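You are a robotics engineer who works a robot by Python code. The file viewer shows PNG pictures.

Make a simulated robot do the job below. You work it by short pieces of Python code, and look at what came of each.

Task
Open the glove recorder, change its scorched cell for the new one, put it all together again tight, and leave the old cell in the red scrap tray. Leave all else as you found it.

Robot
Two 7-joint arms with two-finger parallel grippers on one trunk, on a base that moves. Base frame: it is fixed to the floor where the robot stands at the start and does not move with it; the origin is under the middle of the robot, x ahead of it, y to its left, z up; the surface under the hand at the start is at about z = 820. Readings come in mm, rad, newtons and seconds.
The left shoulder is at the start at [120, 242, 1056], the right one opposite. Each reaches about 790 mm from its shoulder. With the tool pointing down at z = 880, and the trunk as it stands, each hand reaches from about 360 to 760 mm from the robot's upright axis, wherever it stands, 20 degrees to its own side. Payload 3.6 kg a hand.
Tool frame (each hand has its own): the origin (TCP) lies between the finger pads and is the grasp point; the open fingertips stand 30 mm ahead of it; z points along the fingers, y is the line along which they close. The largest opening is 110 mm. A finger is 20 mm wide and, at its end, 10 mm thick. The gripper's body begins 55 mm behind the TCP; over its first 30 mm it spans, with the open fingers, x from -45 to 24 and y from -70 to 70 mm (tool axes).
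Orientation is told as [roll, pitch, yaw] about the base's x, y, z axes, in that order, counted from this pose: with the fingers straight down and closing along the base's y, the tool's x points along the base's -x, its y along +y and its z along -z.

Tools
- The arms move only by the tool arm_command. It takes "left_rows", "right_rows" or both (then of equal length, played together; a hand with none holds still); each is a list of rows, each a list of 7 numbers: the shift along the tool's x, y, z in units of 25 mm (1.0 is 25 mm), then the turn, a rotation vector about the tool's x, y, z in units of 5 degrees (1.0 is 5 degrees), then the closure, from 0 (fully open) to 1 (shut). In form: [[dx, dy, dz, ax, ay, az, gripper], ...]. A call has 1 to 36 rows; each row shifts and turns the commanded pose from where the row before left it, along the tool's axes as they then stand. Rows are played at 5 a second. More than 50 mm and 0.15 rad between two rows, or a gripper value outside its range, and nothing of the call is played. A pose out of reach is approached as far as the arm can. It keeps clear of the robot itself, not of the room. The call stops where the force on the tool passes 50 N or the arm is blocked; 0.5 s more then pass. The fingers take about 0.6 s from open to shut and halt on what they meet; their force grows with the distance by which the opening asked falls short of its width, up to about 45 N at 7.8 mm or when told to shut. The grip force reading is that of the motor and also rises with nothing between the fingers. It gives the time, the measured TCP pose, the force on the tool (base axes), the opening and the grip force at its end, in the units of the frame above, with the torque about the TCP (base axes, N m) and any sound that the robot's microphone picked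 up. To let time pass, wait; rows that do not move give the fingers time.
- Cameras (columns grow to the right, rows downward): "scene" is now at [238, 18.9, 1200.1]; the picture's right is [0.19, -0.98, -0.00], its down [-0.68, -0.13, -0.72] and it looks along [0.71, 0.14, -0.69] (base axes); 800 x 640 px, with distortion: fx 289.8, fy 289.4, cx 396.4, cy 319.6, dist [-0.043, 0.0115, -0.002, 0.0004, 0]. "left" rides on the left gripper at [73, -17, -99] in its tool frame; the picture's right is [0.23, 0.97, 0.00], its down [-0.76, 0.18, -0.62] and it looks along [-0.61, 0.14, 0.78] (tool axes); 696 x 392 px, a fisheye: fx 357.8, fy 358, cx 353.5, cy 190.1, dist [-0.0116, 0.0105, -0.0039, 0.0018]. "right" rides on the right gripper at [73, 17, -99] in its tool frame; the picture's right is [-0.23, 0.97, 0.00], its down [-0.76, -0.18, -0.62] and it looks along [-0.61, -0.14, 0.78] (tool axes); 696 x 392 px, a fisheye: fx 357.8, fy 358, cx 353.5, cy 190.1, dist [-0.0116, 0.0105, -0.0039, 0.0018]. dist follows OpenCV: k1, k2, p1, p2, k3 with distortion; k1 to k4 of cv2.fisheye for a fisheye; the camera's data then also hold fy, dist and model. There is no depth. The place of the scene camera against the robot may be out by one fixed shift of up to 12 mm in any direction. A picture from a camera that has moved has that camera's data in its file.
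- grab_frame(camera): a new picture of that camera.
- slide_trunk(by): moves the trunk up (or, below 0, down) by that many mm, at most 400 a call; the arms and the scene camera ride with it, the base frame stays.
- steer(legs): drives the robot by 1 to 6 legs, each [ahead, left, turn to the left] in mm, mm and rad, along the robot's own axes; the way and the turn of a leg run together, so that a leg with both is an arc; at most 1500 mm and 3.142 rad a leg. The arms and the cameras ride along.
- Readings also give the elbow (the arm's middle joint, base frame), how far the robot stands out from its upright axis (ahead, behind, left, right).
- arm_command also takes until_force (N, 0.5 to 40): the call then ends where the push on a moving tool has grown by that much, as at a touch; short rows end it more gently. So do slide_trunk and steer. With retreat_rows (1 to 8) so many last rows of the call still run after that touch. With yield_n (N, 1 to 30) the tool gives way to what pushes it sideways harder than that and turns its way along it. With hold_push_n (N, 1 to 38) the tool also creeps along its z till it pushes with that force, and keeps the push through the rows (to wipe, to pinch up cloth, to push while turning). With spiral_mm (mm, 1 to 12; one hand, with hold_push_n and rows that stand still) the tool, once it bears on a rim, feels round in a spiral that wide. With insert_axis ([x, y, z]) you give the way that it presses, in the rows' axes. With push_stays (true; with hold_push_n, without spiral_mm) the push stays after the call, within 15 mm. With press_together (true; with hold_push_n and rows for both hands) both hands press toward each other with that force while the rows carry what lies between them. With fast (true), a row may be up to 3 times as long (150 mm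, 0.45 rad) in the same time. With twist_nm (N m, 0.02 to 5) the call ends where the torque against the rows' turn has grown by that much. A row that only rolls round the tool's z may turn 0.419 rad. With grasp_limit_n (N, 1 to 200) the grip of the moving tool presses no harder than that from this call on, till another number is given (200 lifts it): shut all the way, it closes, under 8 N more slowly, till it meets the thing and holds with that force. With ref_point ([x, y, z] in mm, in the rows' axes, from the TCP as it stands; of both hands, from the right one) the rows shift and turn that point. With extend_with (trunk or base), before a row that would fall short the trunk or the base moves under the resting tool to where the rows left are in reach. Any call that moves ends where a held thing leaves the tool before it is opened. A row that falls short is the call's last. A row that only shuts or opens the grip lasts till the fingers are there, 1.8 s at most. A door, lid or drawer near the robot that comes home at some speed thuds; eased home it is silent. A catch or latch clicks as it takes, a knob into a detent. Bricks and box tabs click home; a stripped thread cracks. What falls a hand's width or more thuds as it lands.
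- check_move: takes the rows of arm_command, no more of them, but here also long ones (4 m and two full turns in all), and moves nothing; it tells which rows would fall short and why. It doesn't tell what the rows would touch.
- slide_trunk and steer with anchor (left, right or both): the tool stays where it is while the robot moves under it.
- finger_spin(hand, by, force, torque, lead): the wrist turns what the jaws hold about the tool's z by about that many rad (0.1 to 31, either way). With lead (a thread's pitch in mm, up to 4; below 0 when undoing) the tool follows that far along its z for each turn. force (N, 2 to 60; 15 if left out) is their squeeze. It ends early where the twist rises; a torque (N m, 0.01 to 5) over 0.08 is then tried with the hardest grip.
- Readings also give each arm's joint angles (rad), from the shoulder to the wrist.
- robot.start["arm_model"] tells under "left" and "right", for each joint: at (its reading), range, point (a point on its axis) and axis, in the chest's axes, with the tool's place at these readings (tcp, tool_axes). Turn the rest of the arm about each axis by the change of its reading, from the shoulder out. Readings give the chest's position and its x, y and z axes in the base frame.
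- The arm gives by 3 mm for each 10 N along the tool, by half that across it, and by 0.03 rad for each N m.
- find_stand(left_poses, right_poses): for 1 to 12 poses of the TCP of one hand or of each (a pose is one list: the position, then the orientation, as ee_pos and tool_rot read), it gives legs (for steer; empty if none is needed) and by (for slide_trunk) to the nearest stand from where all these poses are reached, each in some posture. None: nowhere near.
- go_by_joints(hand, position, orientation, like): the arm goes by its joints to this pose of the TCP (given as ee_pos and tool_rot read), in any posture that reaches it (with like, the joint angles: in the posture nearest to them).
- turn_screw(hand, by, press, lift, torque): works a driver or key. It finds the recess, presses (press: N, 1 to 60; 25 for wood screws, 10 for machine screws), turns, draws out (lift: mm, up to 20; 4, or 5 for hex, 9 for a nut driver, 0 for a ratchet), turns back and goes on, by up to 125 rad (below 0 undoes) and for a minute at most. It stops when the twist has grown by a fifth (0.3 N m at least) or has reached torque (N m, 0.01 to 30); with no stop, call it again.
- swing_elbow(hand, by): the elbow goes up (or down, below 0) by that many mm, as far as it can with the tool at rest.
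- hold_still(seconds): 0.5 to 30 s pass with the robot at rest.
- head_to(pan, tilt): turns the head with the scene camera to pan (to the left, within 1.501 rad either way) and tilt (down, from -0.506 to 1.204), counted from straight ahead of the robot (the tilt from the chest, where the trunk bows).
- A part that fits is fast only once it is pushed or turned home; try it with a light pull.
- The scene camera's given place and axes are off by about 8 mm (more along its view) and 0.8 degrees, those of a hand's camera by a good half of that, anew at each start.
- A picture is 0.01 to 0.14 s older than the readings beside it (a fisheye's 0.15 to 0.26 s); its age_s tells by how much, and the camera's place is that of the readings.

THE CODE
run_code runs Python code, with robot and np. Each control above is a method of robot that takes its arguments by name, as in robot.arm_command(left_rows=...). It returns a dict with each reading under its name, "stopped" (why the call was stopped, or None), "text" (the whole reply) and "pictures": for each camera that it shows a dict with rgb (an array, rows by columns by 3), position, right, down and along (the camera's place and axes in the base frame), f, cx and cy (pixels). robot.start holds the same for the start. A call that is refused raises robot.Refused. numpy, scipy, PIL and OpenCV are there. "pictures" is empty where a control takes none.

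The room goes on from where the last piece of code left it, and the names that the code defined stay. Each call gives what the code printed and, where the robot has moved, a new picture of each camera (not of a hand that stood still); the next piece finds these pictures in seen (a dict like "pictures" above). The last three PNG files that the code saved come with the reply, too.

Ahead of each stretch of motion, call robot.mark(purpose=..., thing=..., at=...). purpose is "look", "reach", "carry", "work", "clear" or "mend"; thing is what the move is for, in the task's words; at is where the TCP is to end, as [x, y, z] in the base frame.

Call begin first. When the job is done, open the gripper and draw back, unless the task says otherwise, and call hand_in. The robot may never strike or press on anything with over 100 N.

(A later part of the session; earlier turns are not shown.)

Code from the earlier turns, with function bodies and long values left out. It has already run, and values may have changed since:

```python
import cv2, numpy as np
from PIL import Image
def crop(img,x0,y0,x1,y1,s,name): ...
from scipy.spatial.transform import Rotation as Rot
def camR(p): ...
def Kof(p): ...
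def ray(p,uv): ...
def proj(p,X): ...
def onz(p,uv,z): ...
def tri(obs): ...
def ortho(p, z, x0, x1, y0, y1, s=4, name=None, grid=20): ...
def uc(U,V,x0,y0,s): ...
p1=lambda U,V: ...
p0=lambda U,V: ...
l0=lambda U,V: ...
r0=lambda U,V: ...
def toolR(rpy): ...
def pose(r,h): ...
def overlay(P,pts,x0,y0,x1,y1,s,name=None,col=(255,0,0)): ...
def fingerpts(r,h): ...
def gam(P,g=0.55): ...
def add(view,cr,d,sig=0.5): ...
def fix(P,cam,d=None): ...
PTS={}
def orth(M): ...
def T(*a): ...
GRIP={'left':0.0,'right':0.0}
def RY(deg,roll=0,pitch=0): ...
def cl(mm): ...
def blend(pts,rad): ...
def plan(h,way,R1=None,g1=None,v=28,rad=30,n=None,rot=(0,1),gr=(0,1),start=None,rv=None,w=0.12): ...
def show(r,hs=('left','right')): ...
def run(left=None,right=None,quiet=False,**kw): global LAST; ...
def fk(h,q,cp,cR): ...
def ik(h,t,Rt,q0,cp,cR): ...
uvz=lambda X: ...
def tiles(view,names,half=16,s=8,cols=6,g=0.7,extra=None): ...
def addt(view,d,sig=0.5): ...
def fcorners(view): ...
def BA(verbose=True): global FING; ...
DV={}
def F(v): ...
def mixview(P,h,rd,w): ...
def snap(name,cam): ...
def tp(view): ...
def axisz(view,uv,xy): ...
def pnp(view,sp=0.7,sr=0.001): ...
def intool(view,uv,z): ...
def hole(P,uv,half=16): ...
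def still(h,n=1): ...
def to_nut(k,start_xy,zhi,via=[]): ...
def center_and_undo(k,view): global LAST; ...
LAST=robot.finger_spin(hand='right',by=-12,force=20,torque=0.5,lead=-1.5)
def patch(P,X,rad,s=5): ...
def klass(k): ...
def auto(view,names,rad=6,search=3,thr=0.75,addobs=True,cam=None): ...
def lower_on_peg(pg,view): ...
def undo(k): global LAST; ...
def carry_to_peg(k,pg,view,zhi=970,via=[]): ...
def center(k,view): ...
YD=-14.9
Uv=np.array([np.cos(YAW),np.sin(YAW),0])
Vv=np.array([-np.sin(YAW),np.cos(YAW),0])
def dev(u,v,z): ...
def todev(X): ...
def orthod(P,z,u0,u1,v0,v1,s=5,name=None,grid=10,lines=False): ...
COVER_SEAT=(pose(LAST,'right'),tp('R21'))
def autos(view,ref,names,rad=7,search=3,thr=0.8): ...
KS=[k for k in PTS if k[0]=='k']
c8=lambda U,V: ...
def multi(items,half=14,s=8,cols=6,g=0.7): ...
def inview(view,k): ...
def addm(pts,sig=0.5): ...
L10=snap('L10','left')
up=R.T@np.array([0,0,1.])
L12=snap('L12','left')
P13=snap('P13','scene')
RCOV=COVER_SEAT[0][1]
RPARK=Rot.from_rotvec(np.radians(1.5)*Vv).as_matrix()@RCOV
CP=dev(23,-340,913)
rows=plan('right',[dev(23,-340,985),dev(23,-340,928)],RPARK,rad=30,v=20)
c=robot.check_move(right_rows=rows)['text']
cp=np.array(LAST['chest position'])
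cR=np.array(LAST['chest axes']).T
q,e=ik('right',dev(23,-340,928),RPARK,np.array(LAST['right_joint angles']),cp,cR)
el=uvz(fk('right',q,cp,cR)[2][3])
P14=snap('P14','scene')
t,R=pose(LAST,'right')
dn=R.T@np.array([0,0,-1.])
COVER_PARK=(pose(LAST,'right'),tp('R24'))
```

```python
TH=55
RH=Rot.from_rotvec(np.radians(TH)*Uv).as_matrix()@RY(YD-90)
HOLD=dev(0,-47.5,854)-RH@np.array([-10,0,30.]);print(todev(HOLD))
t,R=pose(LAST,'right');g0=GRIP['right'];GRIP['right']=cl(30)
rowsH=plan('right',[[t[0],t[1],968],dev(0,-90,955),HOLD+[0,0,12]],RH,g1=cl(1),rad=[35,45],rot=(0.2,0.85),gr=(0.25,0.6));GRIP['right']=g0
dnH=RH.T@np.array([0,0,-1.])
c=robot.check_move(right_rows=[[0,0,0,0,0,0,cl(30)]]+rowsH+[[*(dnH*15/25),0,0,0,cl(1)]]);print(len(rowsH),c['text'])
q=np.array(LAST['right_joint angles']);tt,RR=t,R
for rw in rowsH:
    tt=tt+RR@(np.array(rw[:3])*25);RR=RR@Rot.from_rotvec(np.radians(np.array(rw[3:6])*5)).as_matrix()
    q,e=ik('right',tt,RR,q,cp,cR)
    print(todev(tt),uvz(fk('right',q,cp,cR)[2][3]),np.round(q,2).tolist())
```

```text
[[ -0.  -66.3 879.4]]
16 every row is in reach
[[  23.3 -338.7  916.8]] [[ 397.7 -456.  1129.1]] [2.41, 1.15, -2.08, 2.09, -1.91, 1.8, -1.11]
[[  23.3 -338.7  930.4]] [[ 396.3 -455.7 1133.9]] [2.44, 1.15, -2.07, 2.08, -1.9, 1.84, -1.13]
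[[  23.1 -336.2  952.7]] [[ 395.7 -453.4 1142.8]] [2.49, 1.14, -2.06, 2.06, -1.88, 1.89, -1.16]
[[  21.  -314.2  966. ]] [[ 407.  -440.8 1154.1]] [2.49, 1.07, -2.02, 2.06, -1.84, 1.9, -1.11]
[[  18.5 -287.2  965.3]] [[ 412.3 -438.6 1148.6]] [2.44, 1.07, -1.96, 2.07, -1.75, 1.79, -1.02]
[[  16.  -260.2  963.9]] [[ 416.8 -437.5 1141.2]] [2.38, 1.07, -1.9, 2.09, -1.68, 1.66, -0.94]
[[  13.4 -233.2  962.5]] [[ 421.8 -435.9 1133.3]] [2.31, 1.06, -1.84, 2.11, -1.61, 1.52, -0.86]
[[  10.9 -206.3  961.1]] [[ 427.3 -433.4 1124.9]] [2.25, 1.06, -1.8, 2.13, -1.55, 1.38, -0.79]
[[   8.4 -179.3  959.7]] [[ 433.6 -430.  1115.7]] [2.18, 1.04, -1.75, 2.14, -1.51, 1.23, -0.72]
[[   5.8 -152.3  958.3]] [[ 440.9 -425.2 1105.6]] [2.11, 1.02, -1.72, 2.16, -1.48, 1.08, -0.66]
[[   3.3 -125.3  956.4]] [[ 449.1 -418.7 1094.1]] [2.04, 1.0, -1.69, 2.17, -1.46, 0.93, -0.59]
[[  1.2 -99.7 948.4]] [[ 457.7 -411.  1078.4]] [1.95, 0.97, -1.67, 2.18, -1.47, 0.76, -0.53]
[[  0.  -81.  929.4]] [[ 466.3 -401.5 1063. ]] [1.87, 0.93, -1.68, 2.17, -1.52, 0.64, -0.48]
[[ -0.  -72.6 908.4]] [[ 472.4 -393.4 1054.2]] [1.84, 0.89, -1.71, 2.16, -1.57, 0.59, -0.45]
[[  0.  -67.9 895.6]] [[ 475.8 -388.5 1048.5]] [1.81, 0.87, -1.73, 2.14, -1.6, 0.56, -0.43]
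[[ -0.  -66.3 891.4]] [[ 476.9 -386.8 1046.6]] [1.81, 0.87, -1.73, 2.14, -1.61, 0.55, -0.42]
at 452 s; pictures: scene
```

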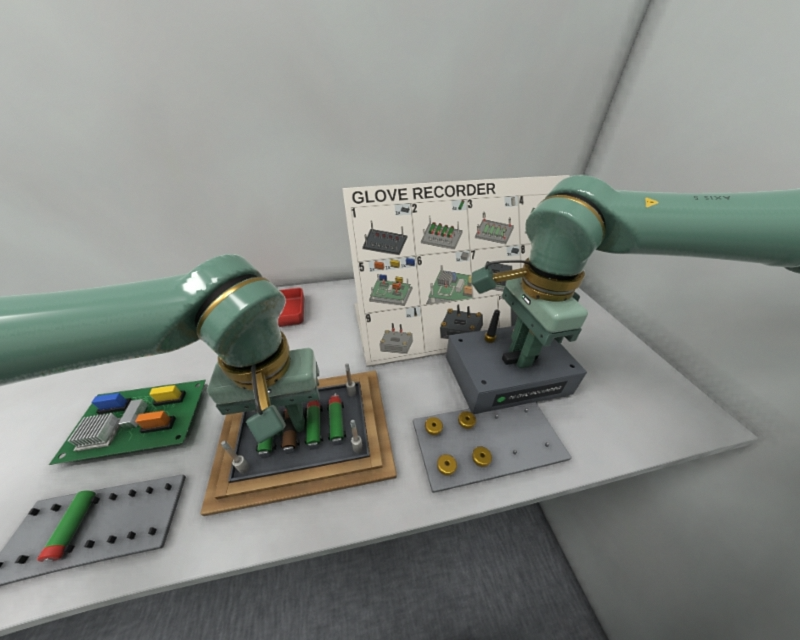

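```python
robot.mark(purpose="clear", thing="cover of the glove recorder", at=[t[0],t[1],950])
run(right=[[0,0,0,0,0,0,cl(30)]],quiet=True)
robot.mark(purpose="reach", thing="base of the glove recorder (hold it down)", at=list(HOLD))
rowsH=plan('right',[[t[0],t[1],968],dev(0,-165,960),HOLD+[0,0,12]],RH,g1=cl(1),start=(t,R),rad=[35,45],rot=(0.2,0.8),gr=(0.25,0.6),v=26)
c=robot.check_move(right_rows=rowsH)['text'];assert 'every' in c,c
run(right=rowsH+[[0,0,0,0,0,0,cl(1)]]);print(todev(LAST['right_ee_pos']),uvz(LAST['right_elbow']))
R25=snap('R25','right');L13=snap('L13','left');P15=snap('P15','scene')
crop(gam(P15,0.75)['rgb'],190,290,470,520,4,'a.png')
```

```text
right [536.2, -96.2, 891.8] [-0.34, 54.72, -105.02] F [0.1, 0.9, 0.1] T [0.02, -0.01, 0.0] gap 0.0 gf 33.7 j [1.841, 0.869, -1.768, 2.14, -1.58, 0.538, -0.431]
t 456.7 stopped None {"right joints allow a turn about the tool's z of": [3.316, -2.443]}
[[  1.1 -68.6 891.8]] [[ 476.9 -389.1 1050.1]]
at 457 s; pictures: scene, right, a.png
```

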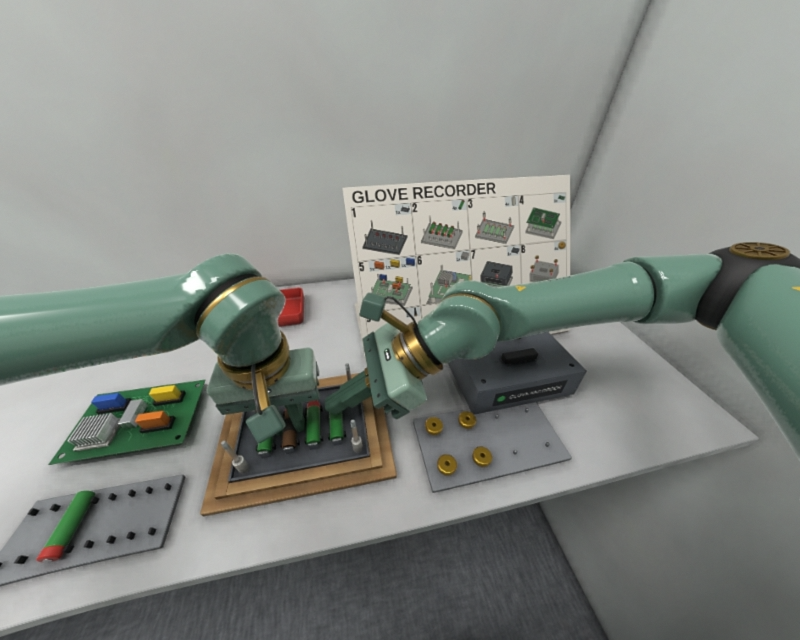

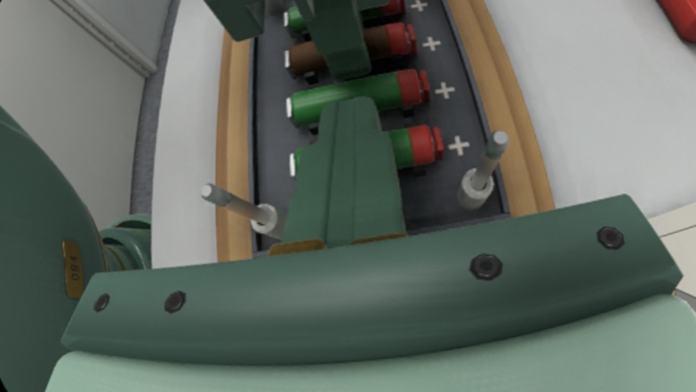

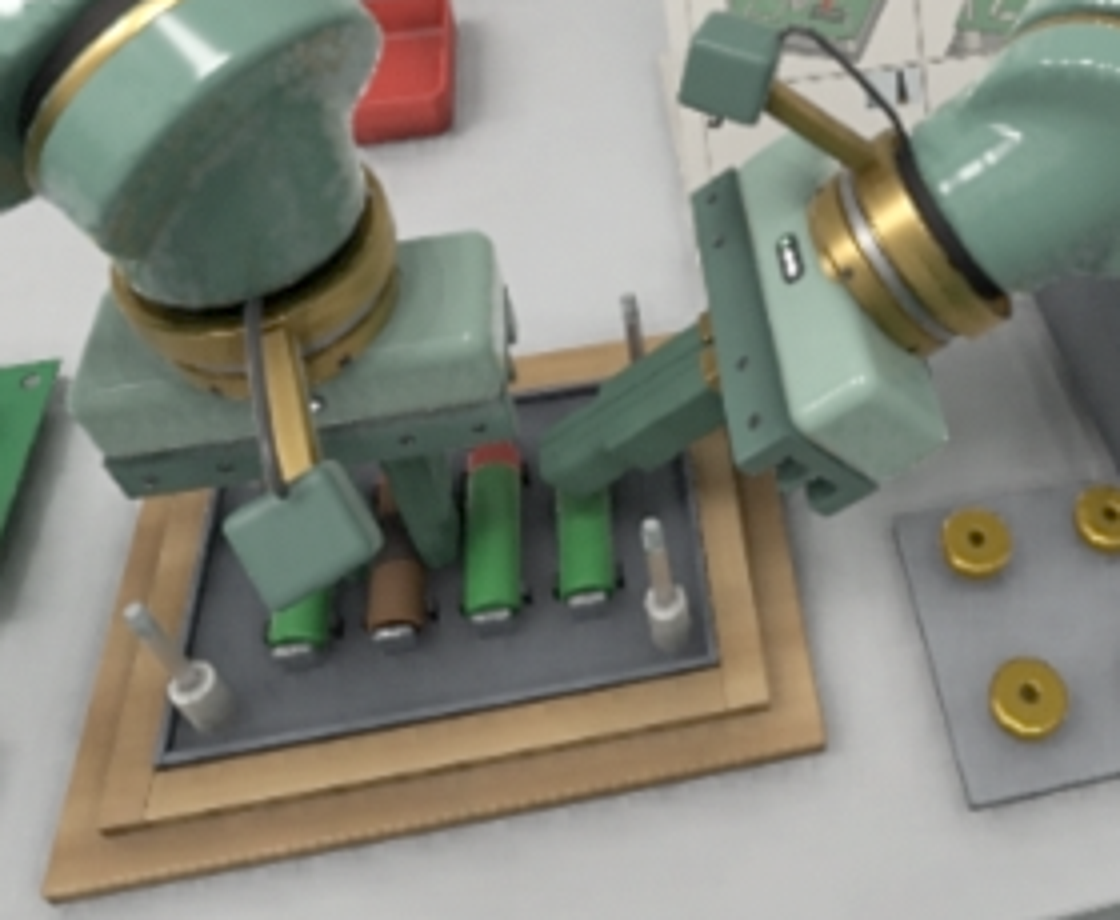

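```python
robot.mark(purpose="work", thing="base of the glove recorder (hold it down)", at=list(HOLD))
t,R=tp('R25');print(todev(t))
run(right=plan('right',[HOLD+0.5*Vv+[0,0,2]],start=(t,R),n=3))
t,R=pose(LAST,'right');dnH=R.T@np.array([0,0,-1.])
run(right=still('right',12),hold_push_n=26,insert_axis=[float(x) for x in dnH],push_stays=True)
print(LAST['text']);print(todev(LAST['right_ee_pos']))
L14=snap('L14','left')
```

```text
[[  0.9 -68.3 891.3]]
right [536.4, -92.5, 880.2] [-0.29, 54.72, -105.02] F [-0.5, -0.7, 0.4] T [-0.01, 0.0, 0.02] gap 0.0 gf 33.7 j [1.82, 0.857, -1.78, 2.133, -1.613, 0.515, -0.41]
t 457.7 stopped None {"right joints allow a turn about the tool's z of": [3.491, -2.618]}
right [537.5, -87.6, 872.1] [1.26, 56.61, -103.65] F [2.6, 9.1, 25.7] T [0.61, -0.13, -0.04] gap 0.0 gf 33.5 j [1.778, 0.853, -1.777, 2.121, -1.62, 0.466, -0.424]
t 460.3 stopped None {'left_mean force': [1.1, -2.59, -4.77], 'right_mean force': [2.13, 6.58, 20.27], 'right_still pressing with': 26, "right joints allow a turn about the tool's z of": [3.491, -2.618]}
t: 460.3
left_ee_pos: [555.4, -13.4, 870.8]
left_tool_rot: [-0.011, -0.005, -0.262]
left_force: [1.3, -3.4, -4.7]
left_mean force: [1.1, -2.59, -4.77]
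left_wrist_torque: [-0.05, 0.0, 0.07]
left_finger_gap: 16.3
left_grasp_force: 44.8
left_joint angles: [1.993, 0.34, -1.735, 1.794, -1.983, 1.702, -2.388]
left_elbow: [516.9, 272.7, 1101.4]
right_ee_pos: [537.5, -87.6, 872.1]
right_tool_rot: [0.022, 0.988, -1.809]
right_force: [2.6, 9.1, 25.7]
right_mean force: [2.13, 6.58, 20.27]
right_still pressing with: 26
right_wrist_torque: [0.61, -0.13, -0.04]
right_finger_gap: 0.0
right_grasp_force: 33.5
right_joint angles: [1.778, 0.853, -1.777, 2.121, -1.62, 0.466, -0.424]
right_elbow: [364.1, -491.8, 1038.0]
right joints allow a turn about the tool's z of: [3.491, -2.618]
trunk travel left (down, up): [-180.0, 583.0]
robot x, y, heading: [70.9, -0.5, -0.097]
stands out: [546.0, 315.0, 377.0, 524.0]
chest position: [166.8, -12.7, 1066.3]
chest axes: [[0.9564, -0.0955, -0.2759], [0.0991, 0.9951, -0.0007], [0.2746, -0.0267, 0.9612]]
head pan, tilt: [-0.353, 0.702]
[[  0.2 -59.9 872.1]]
at 460 s; pictures: scene, right
```

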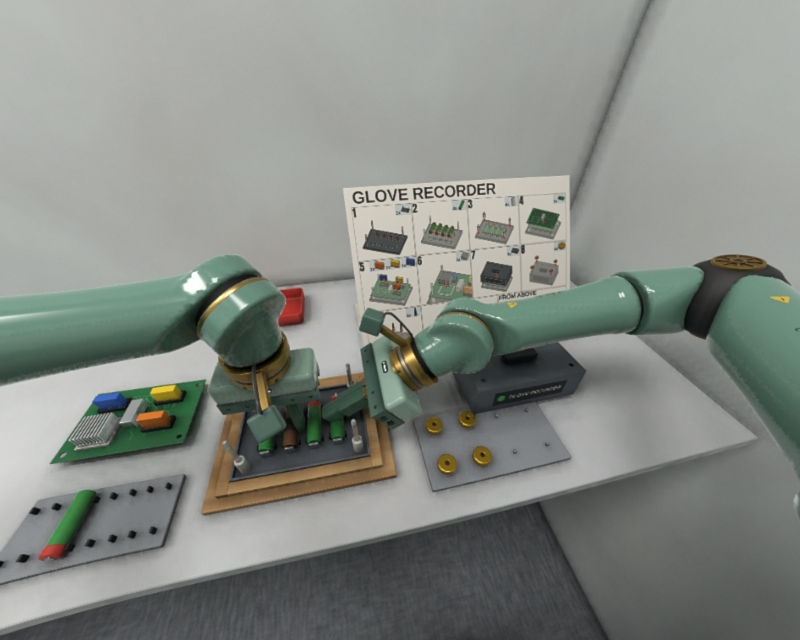

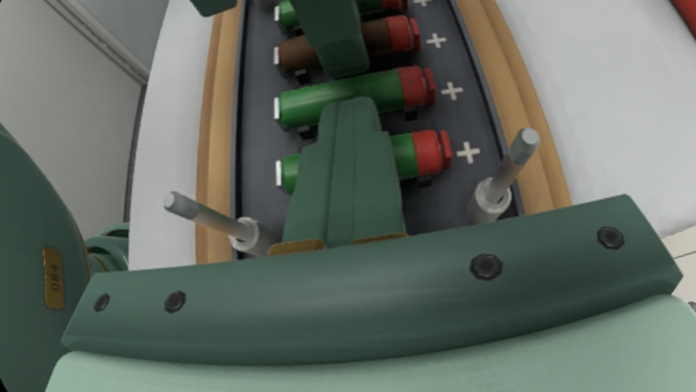

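```python
robot.mark(purpose="work", thing="scorched cell (pull out)", at=list(dev(0,16,885)))
run(left=[[*(up*d/25),0,0,0,1] for d in [1,2,2,2,2,2,2,1]],until_force=18)
print(LAST['text'])
L15=snap('L15','left');R26=snap('R26','right')
```

```text
left [554.8, -11.3, 887.8] [-0.52, -0.29, -15.01] F [-0.5, 0.0, -1.1] T [0.0, -0.03, -0.04] gap 16.3 gf 45.4 j [2.026, 0.346, -1.723, 1.798, -1.96, 1.728, -2.403]
t 462.4 stopped None {'right_still pressing with': 26, "left joints allow a turn about the tool's z of": [0.524, -5.934], 'heard': 'pop'}
t: 462.4
left_ee_pos: [554.8, -11.3, 887.8]
left_tool_rot: [-0.009, -0.005, -0.262]
left_force: [-0.5, 0.0, -1.1]
left_wrist_torque: [0.0, -0.03, -0.04]
left_finger_gap: 16.3
left_grasp_force: 45.4
left_joint angles: [2.026, 0.346, -1.723, 1.798, -1.96, 1.728, -2.403]
left_elbow: [514.4, 271.9, 1109.6]
right_ee_pos: [537.5, -87.2, 871.8]
right_tool_rot: [0.024, 0.988, -1.807]
right_force: [4.8, 10.1, 24.4]
right_still pressing with: 26
right_wrist_torque: [0.65, -0.19, -0.04]
right_finger_gap: 0.0
right_grasp_force: 34.1
right_joint angles: [1.777, 0.853, -1.777, 2.121, -1.623, 0.463, -0.422]
right_elbow: [364.1, -491.8, 1038.0]
left joints allow a turn about the tool's z of: [0.524, -5.934]
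trunk travel left (down, up): [-180.0, 583.0]
robot x, y, heading: [70.9, -0.4, -0.097]
stands out: [545.0, 315.0, 379.0, 524.0]
chest position: [166.6, -12.2, 1066.3]
chest axes: [[0.9565, -0.0956, -0.2756], [0.0991, 0.9951, -0.0011], [0.2743, -0.0262, 0.9613]]
head pan, tilt: [-0.353, 0.702]
heard: pop
at 462 s; pictures: scene, left
```

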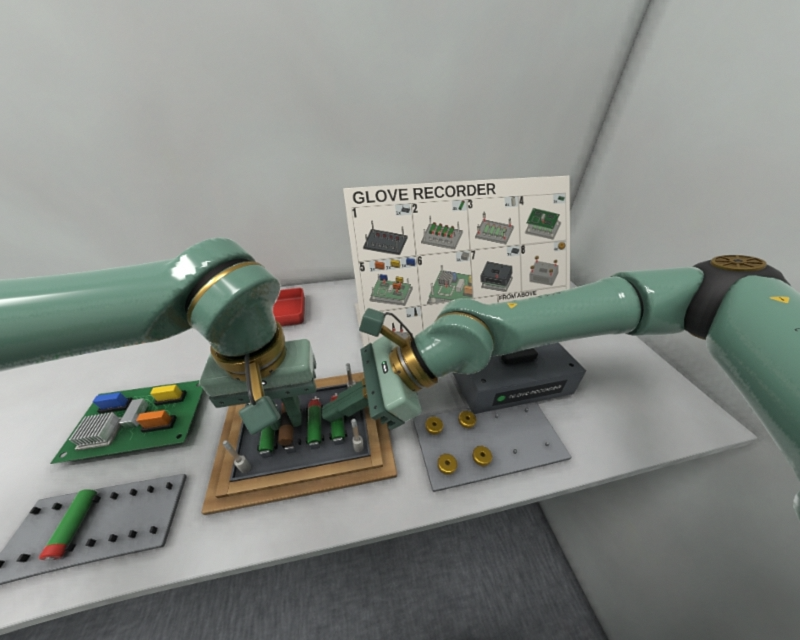

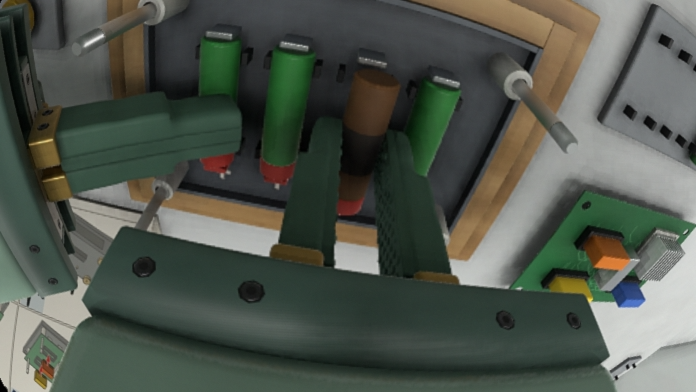

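```python
ims=[orthod(gam(F(v),0.7),847,230,400,-20,170,s=3,grid=20) for v in('P11','L3','L6','P0')]
Image.fromarray(np.vstack([np.hstack(ims[:2]),np.hstack(ims[2:])])).save('a.png')
crop(gam(L15,0.6)['rgb'],230,10,480,250,4,'b.png')
print(todev(onz(F('P11'),[(150,295),(300,284)],822)))
```

```text
[[427.2 383.  822. ]
 [401.2  25.2 822. ]]
at 462 s; pictures: a.png, b.png
```

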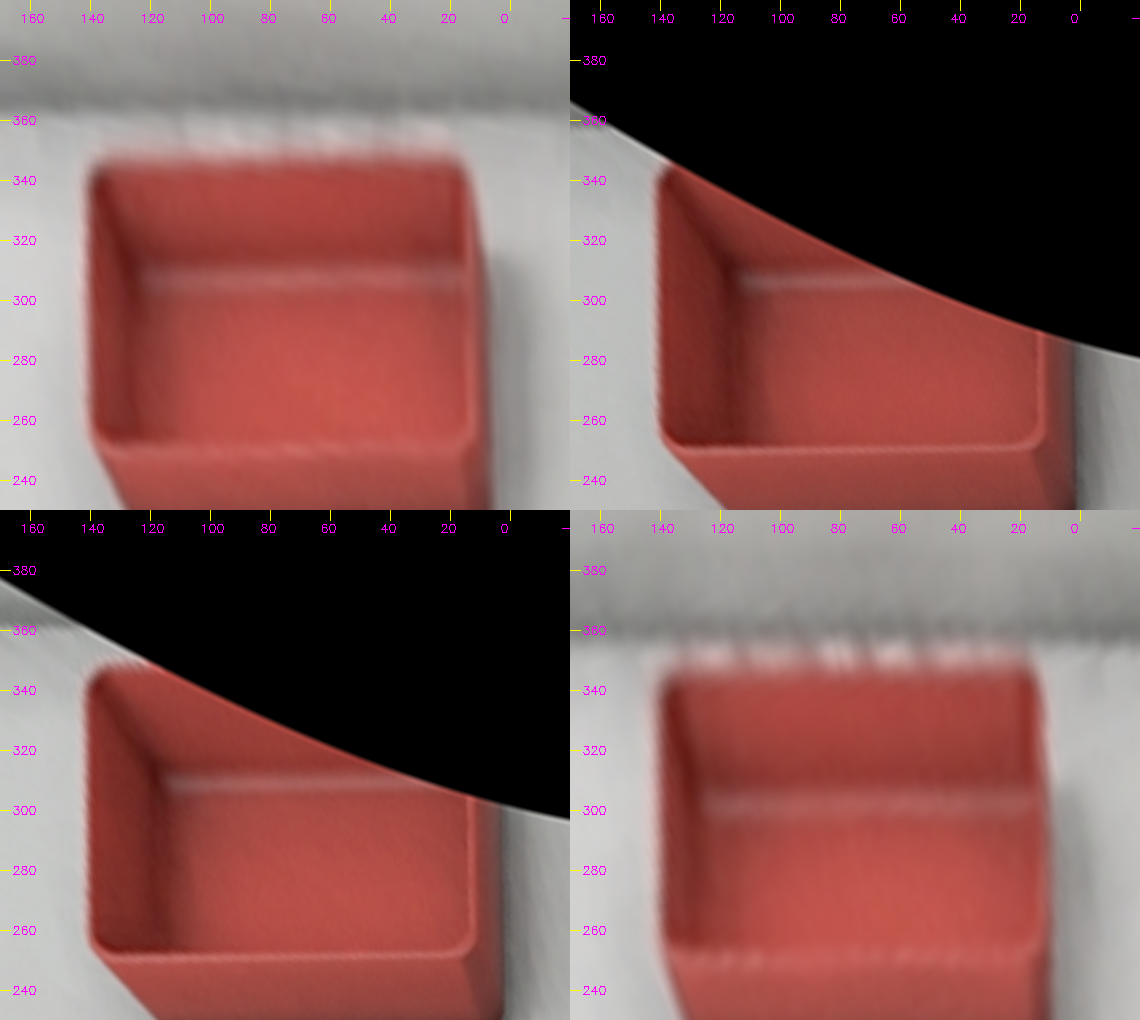

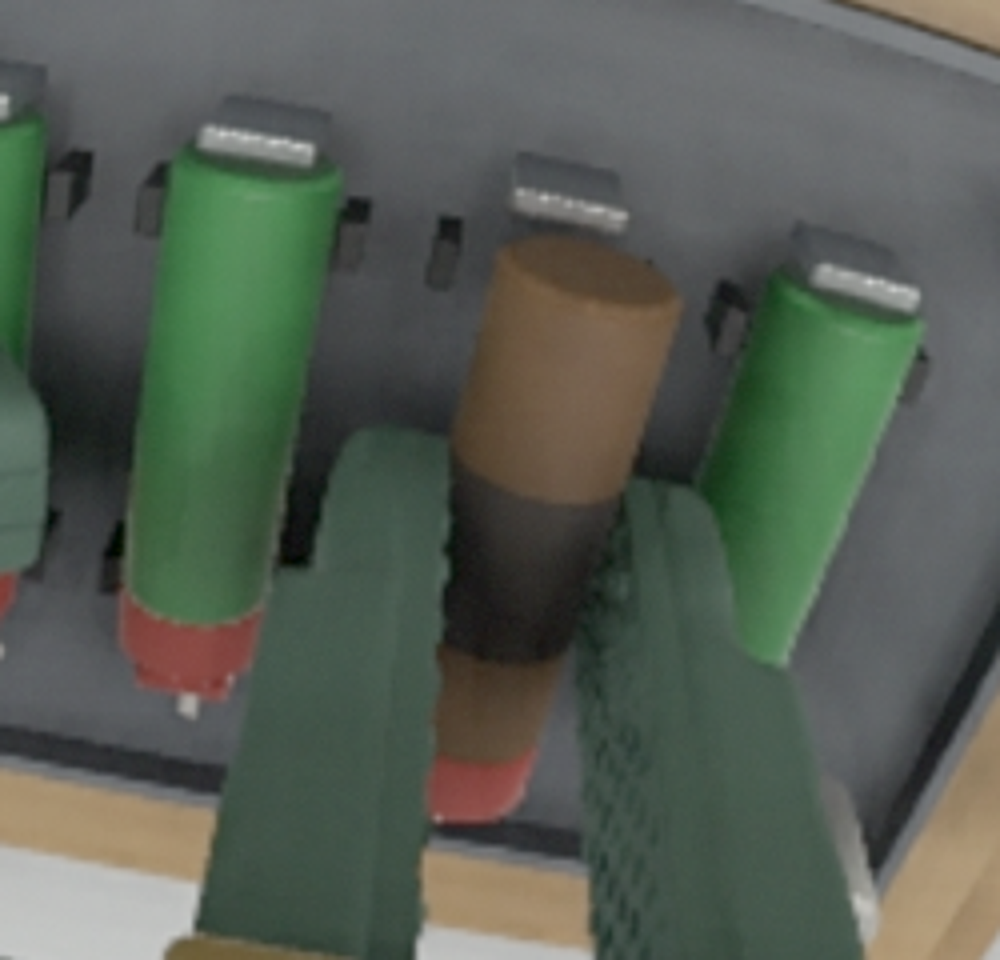

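```python
RT=Rot.from_rotvec(np.radians(-30)*Vv).as_matrix()@RY(YD+90)
TRAY=dev(297,88,842)-RT@np.array([0,0,26.]);print(todev(TRAY))
tl,Rl=pose(LAST,'left');tr,Rr=pose(LAST,'right')
rowsL=plan('left',[[tl[0],tl[1],962],dev(235,80,955),TRAY+[0,0,0]],RT,rad=[45,50],rot=(0.2,0.85),v=24);n=len(rowsL)
COVWAIT=COVER_PARK[1][0]+[0,0,50]
rowsR=plan('right',[tr+[0,0,18]-3*Vv,dev(0,-165,965),COVWAIT],COVER_PARK[1][1],g1=cl(30),rad=[12,45],rot=(0.2,0.8),gr=(0.4,0.8),n=n-4)
rowsR+= [[0,0,0,0,0,0,cl(30)]]*4
print(n,robot.check_move(left_rows=rowsL,right_rows=rowsR)['text'])
def trace(h,rows):
    tt,RR=pose(LAST,h);o=[]
    for rw in rows:
        tt=tt+RR@(np.array(rw[:3])*25);RR=RR@Rot.from_rotvec(np.radians(np.array(rw[3:6])*5)).as_matrix();o.append((tt,RR))
    return o
for (a,Ra),(b,Rb) in zip(trace('left',rowsL),trace('right',rowsR)):
    print(todev(a),todev(a+Ra@[95,-20,-110]),'|',todev(b),todev(b+Rb@[95,20,-100]))
```

```text
[[284.   88.  864.5]]
24 every row is in reach
[[ -2.7  18.3 891. ]] [[ -98.3   -0.6 1000.7]] | [[  0.1 -60.1 874.9]] [[  18.4  -91.2 1009.5]]
[[ -2.7  18.3 900.5]] [[ -98.3   -0.6 1010.1]] | [[  0.1 -61.9 884. ]] [[  18.4  -93.  1018.6]]
[[ -2.7  18.3 916.3]] [[ -98.3   -0.6 1026. ]] | [[  0.1 -71.2 896.1]] [[  18.4 -102.4 1030.7]]
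[[ -1.7  18.5 935.2]] [[ -97.3   -0.3 1044.9]] | [[  0.  -86.3 907.2]] [[  18.4 -117.4 1041.8]]
[[  7.1  20.8 951.4]] [[ -88.5    2.  1061.1]] | [[   0.  -101.3  918.2]] [[  18.4 -131.1 1053.1]]
[[ 23.5  25.1 959.4]] [[ -72.3    4.  1068.4]] | [[   0.  -116.3  929.3]] [[  18.9 -133.  1066.4]]
[[ 41.8  29.8 960.7]] [[ -54.4    1.2 1067.7]] | [[   0.  -131.4  940.3]] [[  19.4 -134.7 1078.3]]
[[ 60.2  34.6 960.1]] [[ -35.5   -1.7 1065.3]] | [[   0.4 -147.4  949.9]] [[  20.2 -137.2 1087.5]]
[[ 78.5  39.4 959.6]] [[ -15.7   -4.5 1063.2]] | [[   1.3 -164.5  957.2]] [[  21.7 -141.1 1093.1]]
[[ 96.9  44.1 959.1]] [[   5.    -7.1 1061.3]] | [[   2.9 -182.5  961.9]] [[  23.6 -146.  1094.8]]
[[115.3  48.9 958.5]] [[  26.5   -9.4 1059.8]] | [[   5.  -200.9  963.9]] [[  26.2 -151.7 1092.5]]
[[133.6  53.7 958. ]] [[  48.9  -11.4 1058.5]] | [[   7.4 -219.4  963.8]] [[  29.  -157.9 1087. ]]
[[152.   58.4 957.4]] [[  72.   -12.9 1057.6]] | [[  10.  -237.9  963.3]] [[  31.9 -164.7 1079.9]]
[[170.3  63.2 956.9]] [[  95.7  -13.8 1057. ]] | [[  12.5 -256.3  962.9]] [[  34.8 -172.3 1071.8]]
[[188.7  68.  956.3]] [[ 120.1  -14.1 1056.7]] | [[  15.  -274.8  962.5]] [[  37.6 -180.6 1062.6]]
[[206.9  72.6 953.7]] [[ 144.8  -13.9 1054.7]] | [[  17.5 -293.3  962.1]] [[  40.2 -198.1 1061.3]]
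[[224.1  76.7 947.1]] [[ 169.   -13.3 1049. ]] | [[  20.1 -311.8  961.6]] [[  42.7 -216.6 1060.9]]
[[239.4  80.1 936.4]] [[ 191.5  -12.6 1039.5]] | [[  22.2 -327.2  961.3]] [[  44.8 -232.  1060.5]]
[[251.8  82.7 922.3]] [[ 211.5  -11.9 1027. ]] | [[  23.4 -336.4  961.1]] [[  46.1 -241.2 1060.3]]
[[261.5  84.3 906.1]] [[ 223.8  -10.7 1011.4]] | [[  23.8 -339.5  961. ]] [[  46.5 -244.3 1060.2]]
[[270.5  85.8 889.5]] [[232.8  -9.2 994.7]] | [[  23.8 -339.5  961. ]] [[  46.5 -244.3 1060.2]]
[[278.   87.  875.6]] [[240.3  -8.  980.9]] | [[  23.8 -339.5  961. ]] [[  46.5 -244.3 1060.2]]
[[282.5  87.8 867.3]] [[244.8  -7.2 972.6]] | [[  23.8 -339.5  961. ]] [[  46.5 -244.3 1060.2]]
[[284.   88.  864.5]] [[246.3  -7.  969.8]] | [[  23.8 -339.5  961. ]] [[  46.5 -244.3 1060.2]]
at 462 s; pictures: scene
```

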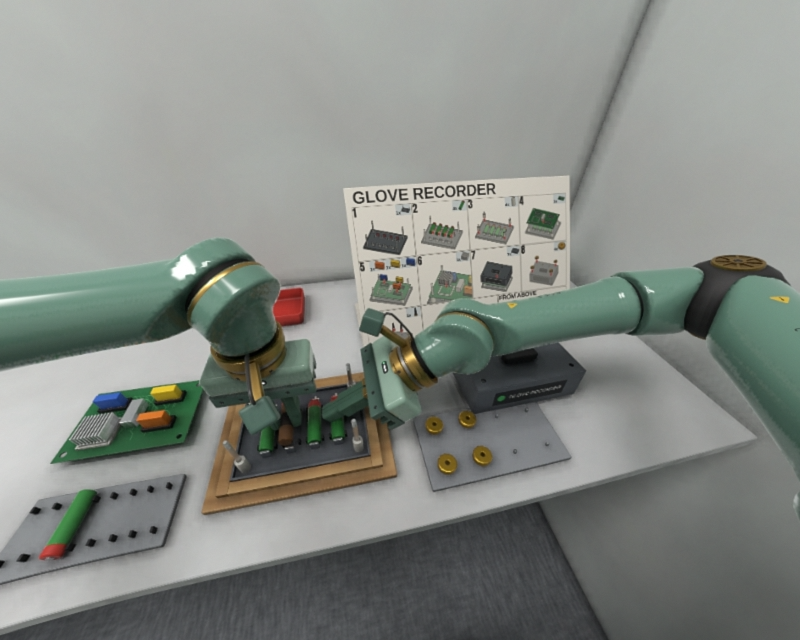

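```python
robot.mark(purpose="carry", thing="scorched cell to the red scrap tray", at=list(TRAY))
rowsL=plan('left',[[tl[0],tl[1],962],dev(235,80,957),TRAY+[0,0,10]],RT,rad=[45,50],rot=(0.2,0.85),n=n)
run(rowsL,rowsR)
print(todev(LAST['left_ee_pos']),todev(LAST['right_ee_pos']),uvz(LAST['right_elbow']))
L16=snap('L16','left');P16=snap('P16','scene');R27=snap('R27','right')
crop(gam(P16,0.75)['rgb'],190,350,410,520,6,'a.png')
```

```text
left [851.6, -20.2, 872.5] [-29.85, 0.0, 74.89] F [0.8, 0.3, -0.5] T [-0.03, 0.0, 0.01] gap 16.3 gf 45.1 j [1.792, -0.012, -1.511, 0.56, -2.231, 1.269, -1.457]
right [486.7, -365.9, 960.7] [-2.41, -1.78, -105.42] F [-0.9, -0.4, -0.1] T [0.0, -0.05, 0.02] gap 29.4 gf 0.0 j [2.522, 1.127, -2.072, 2.051, -1.892, 1.953, -1.187]
t 467.8 stopped None {"left joints allow a turn about the tool's z of": [1.571, -4.538], "right joints allow a turn about the tool's z of": [4.712, -1.745]}
[[286.4  86.  872.5]] [[  22.6 -341.9  960.7]] [[ 394.1 -453.8 1148.5]]
at 468 s; pictures: scene, right, left, a.png
```

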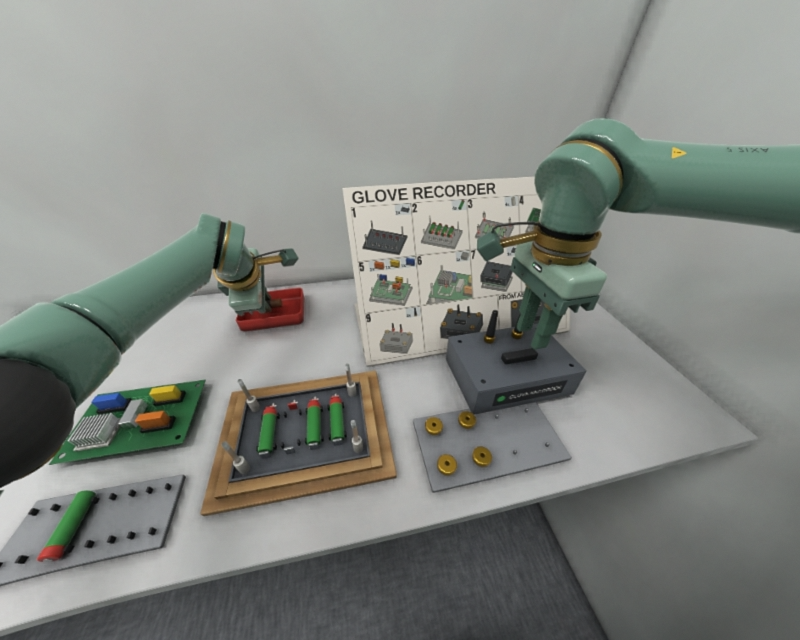

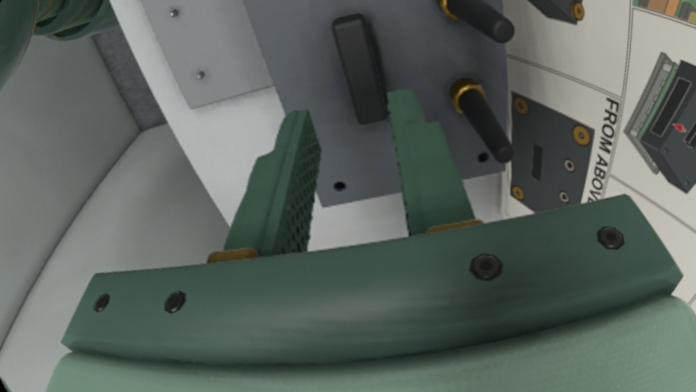

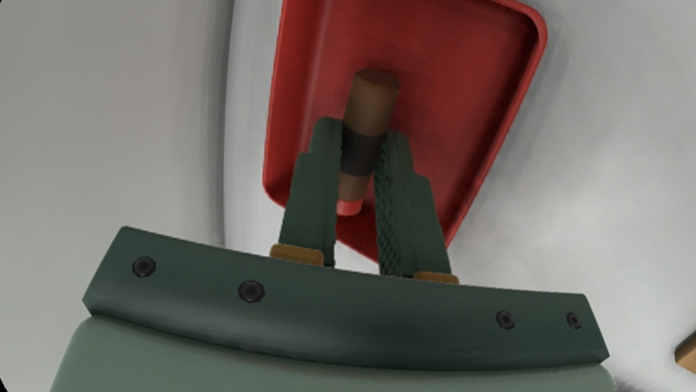

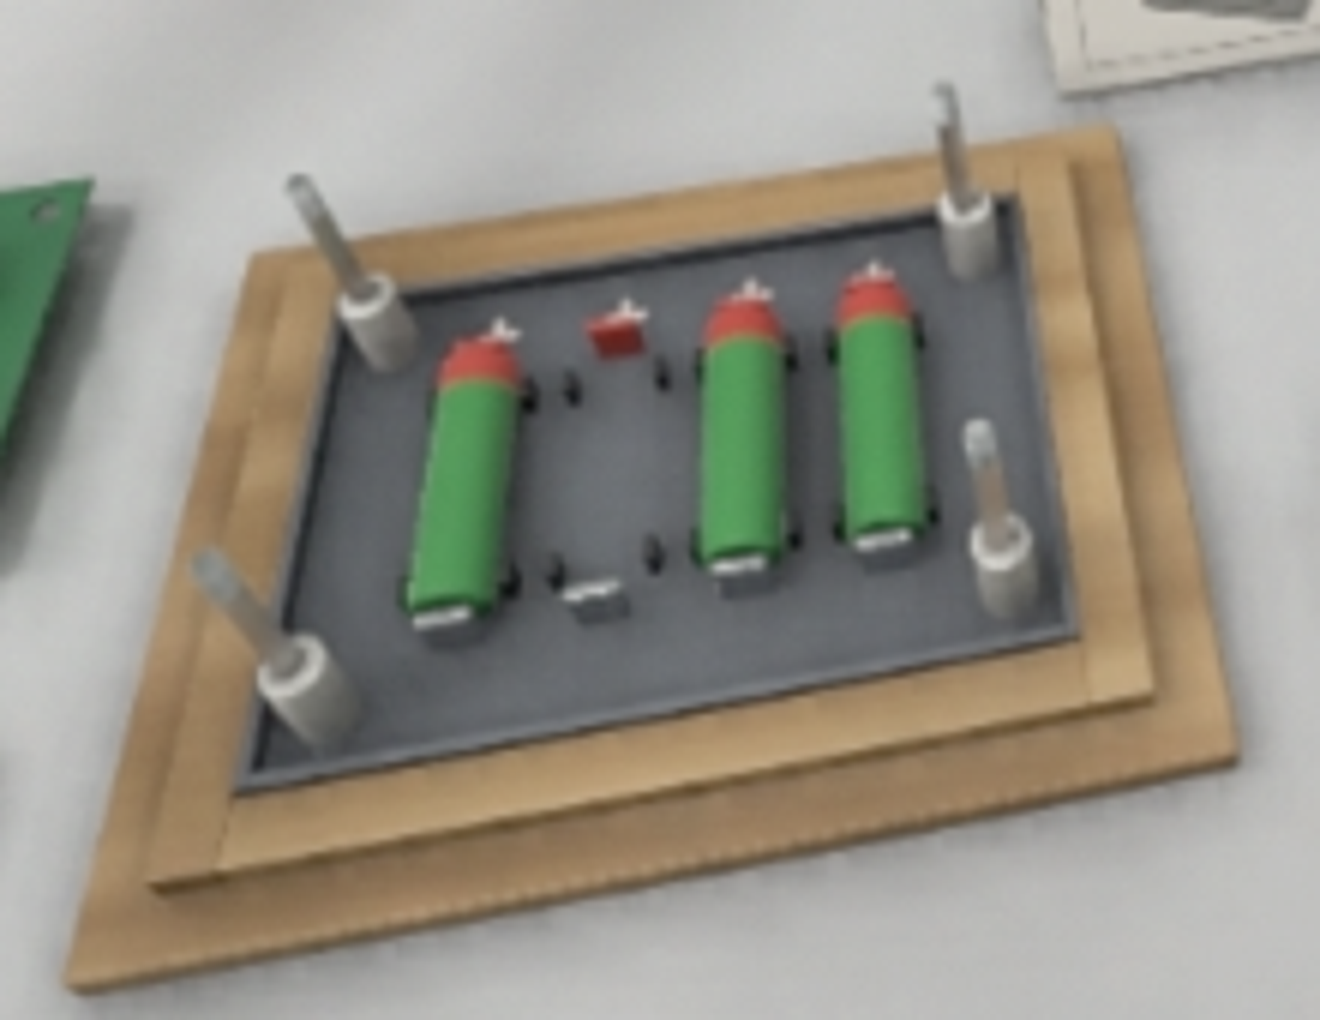

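```python
t,R=pose(LAST,'left');dn=R.T@np.array([0,0,-1.])
run(left=[[*(dn*3/25),0,0,0,1]]*3,until_force=4)
robot.mark(purpose="clear", thing="scorched cell in the red scrap tray", at=list(dev(255,90,915)))
run(left=[[0,0,0,0,0,0,cl(27)],[0,0,-2/25,0,0,0,cl(27)]])
L17=snap('L17','left')
robot.mark(purpose="reach", thing="new cell", at=list(dev(-76,262,861)))
t,R=pose(LAST,'left')
rows=plan('left',[t+R@[0,0,-45]+[0,0,35],dev(-76,262,960),dev(-76,262,895)],RY(YD+180),g1=cl(28),rad=[35,45],rot=(0.12,0.85))
c=robot.check_move(left_rows=rows)['text'];assert 'every' in c,c
run(left=rows+[[0,0,0,0,0,0,cl(28)]]*2)
L18=snap('L18','left');P17=snap('P17','scene');fc=fcorners('L18')
Image.fromarray(tiles('L18',KS+list(fc),extra=fc,cols=5)).save('a.png')
orthod(gam(F('L18'),0.7),835,-125,-25,215,305,s=10,name='b.png');print(todev(tp('L18')[0]))
crop(P17['rgb'],225,275,320,340,10,'c.png')
```

```text
left [851.8, -20.3, 863.5] [-29.85, 0.0, 74.89] F [0.8, 0.2, -0.6] T [0.03, 0.03, -0.02] gap 16.3 gf 44.4 j [1.778, -0.019, -1.513, 0.546, -2.231, 1.251, -1.456]
t 468.7 stopped None {"left joints allow a turn about the tool's z of": [1.571, -4.538]}
left [851.1, -19.4, 865.6] [-29.74, 0.0, 74.89] F [-1.3, -1.0, -0.5] T [0.0, -0.03, 0.01] gap 27.5 gf 0.1 j [1.782, -0.01, -1.515, 0.564, -2.234, 1.258, -1.447]
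t 469.8 stopped None {"left joints allow a turn about the tool's z of": [1.571, -4.538]}
left [545.3, 240.7, 893.3] [0.06, 0.4, 165.01] F [1.1, -0.3, -0.6] T [0.02, 0.01, -0.01] gap 27.5 gf 0.0 j [1.792, 1.162, -1.426, 2.159, -2.22, 2.032, 0.155]
t 474.8 stopped None {'left_mean force': [0.08, -0.05, -0.21], 'right_mean force': [0.02, -0.21, -0.27], "left joints allow a turn about the tool's z of": [3.316, -3.316]}
[[-77.  259.8 893.8]]
at 475 s; pictures: scene, left, a.png, b.png, c.png
```

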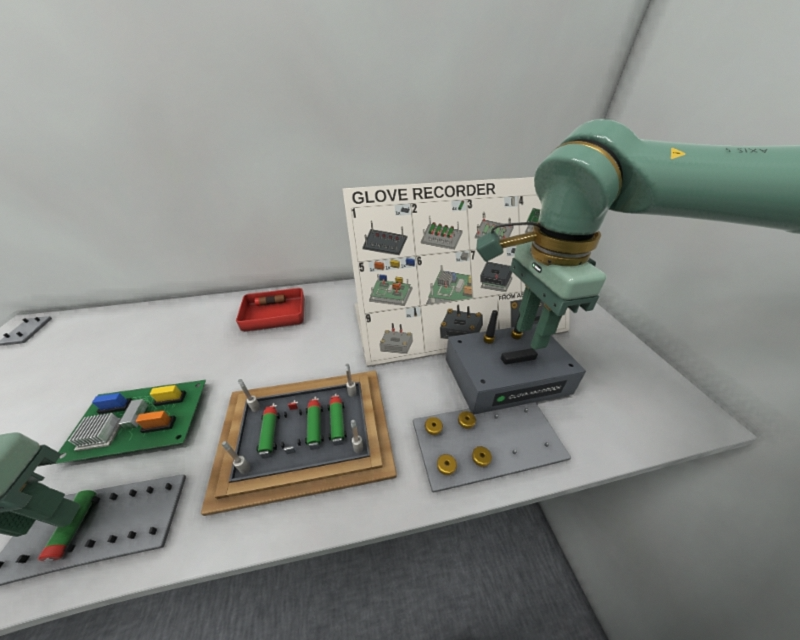

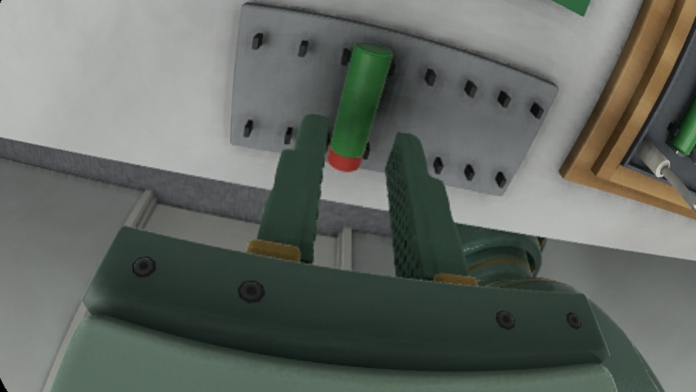

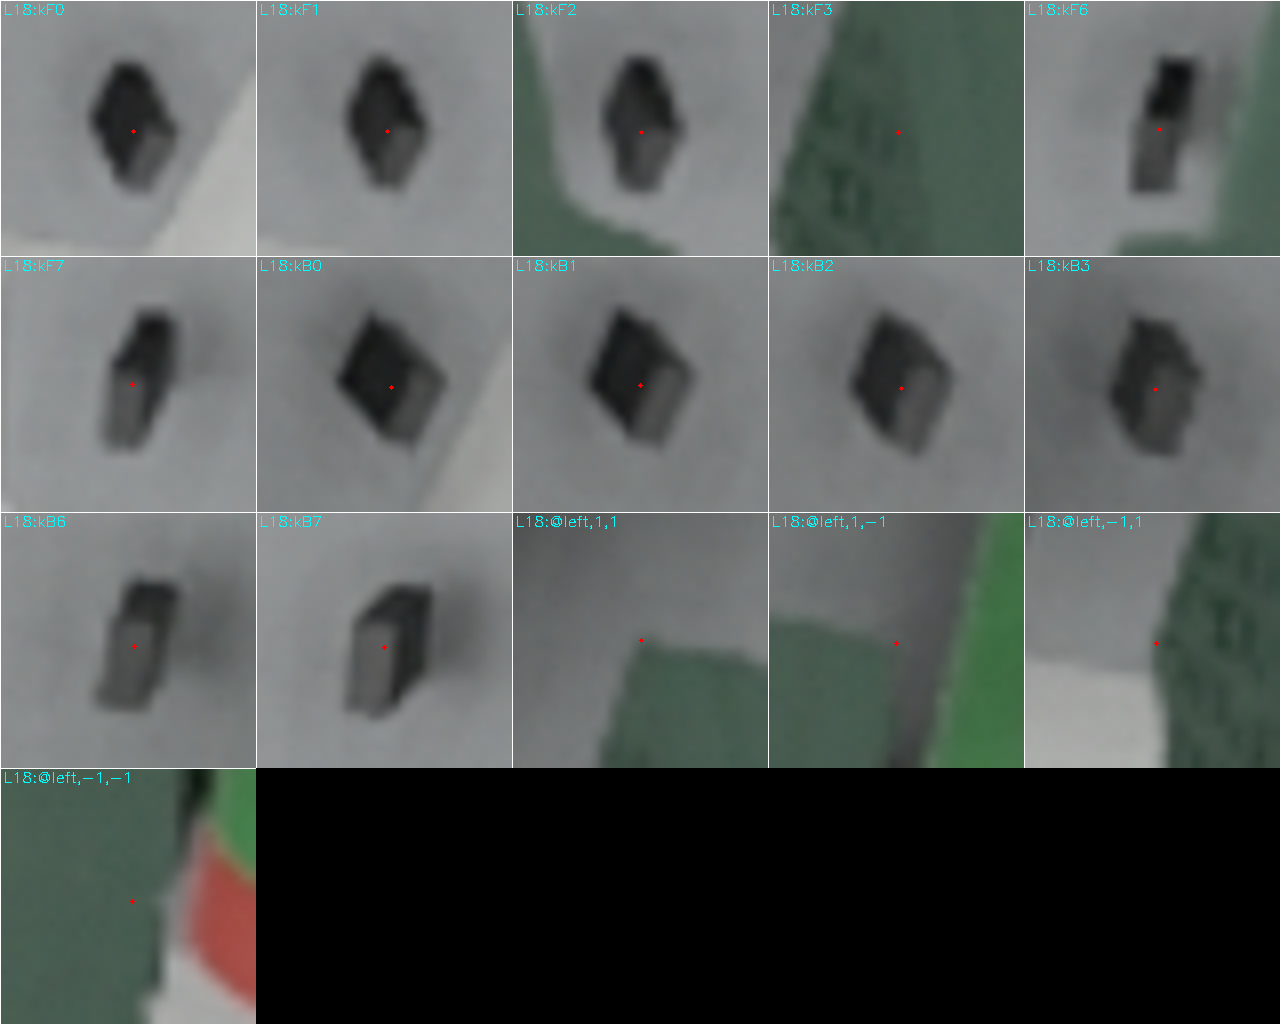

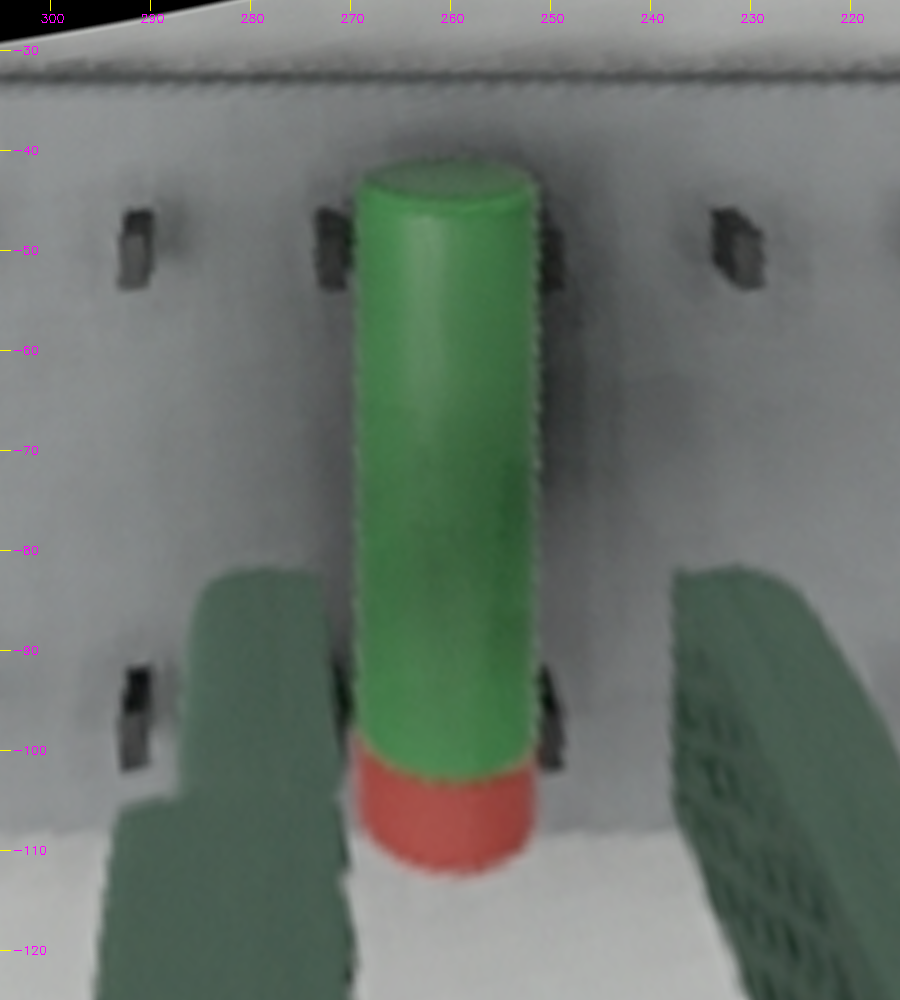

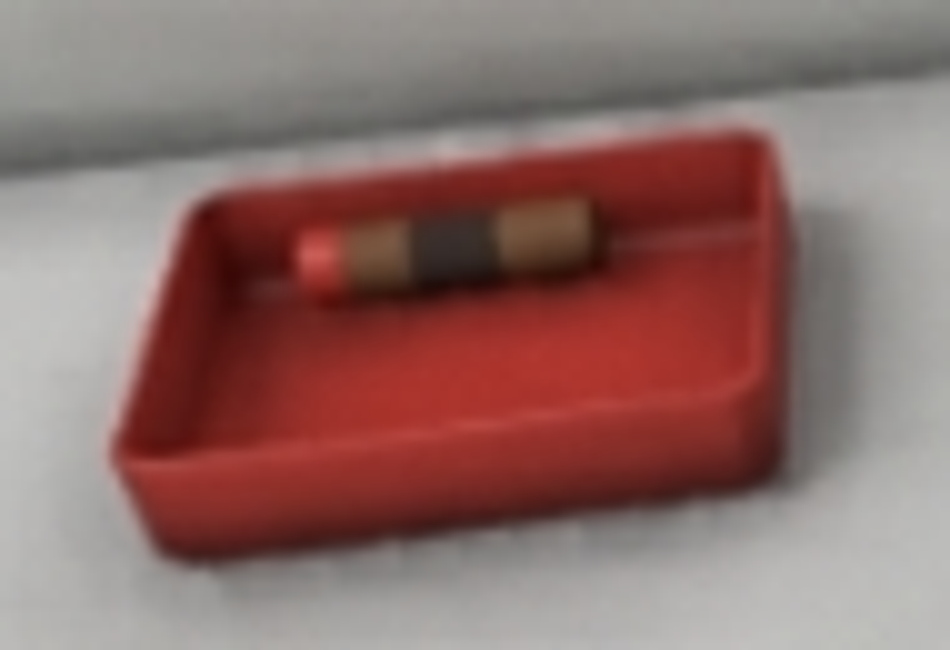

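```python
addt('L18',{'kF0':(134,127),'kF1':(386,125),'kF2':(642,125),'kF6':(1163,125),'kF7':(140,382),'kB0':(391,381),'kB1':(641,378),'kB2':(901,384),'kB3':(1156,386),'kB6':(138,646),'kB7':(388,650),'@left,1,1':(641,640),'@left,1,-1':(897,641)})
P_=F('L18');E=proj(P_,[dev(-43,260.3,835)]);pnp('L18');E=todev(onz(F('L18'),E,834.6))[0];t,R=tp('L18');print(E,todev(t))
run(left=plan('left',[dev(E[0]-32.7,E[1],861.3)],RY(YD+180),start=(t,R),v=10)+still('left',1))
L19=snap('L19','left');print(todev(tp('L19')[0]))
crop(gam(L19,0.6)['rgb'],230,10,480,250,4,'b.png')
```

```text
L18 dv [-0.2  0.3 -0.5] rms 0.31
[-43.3 260.3 834.6] [[-77.  260.  894.4]]
left [544.6, 243.1, 859.6] [0.06, -0.11, 165.53] F [-0.6, -0.6, 1.1] T [0.02, 0.0, 0.0] gap 27.5 gf 0.1 j [1.71, 1.162, -1.447, 2.154, -2.253, 1.95, 0.199]
t 476.4 stopped None {"left joints allow a turn about the tool's z of": [3.316, -3.142]}
[[-77.4 261.1 860.5]]
at 476 s; pictures: scene, left, b.png
```

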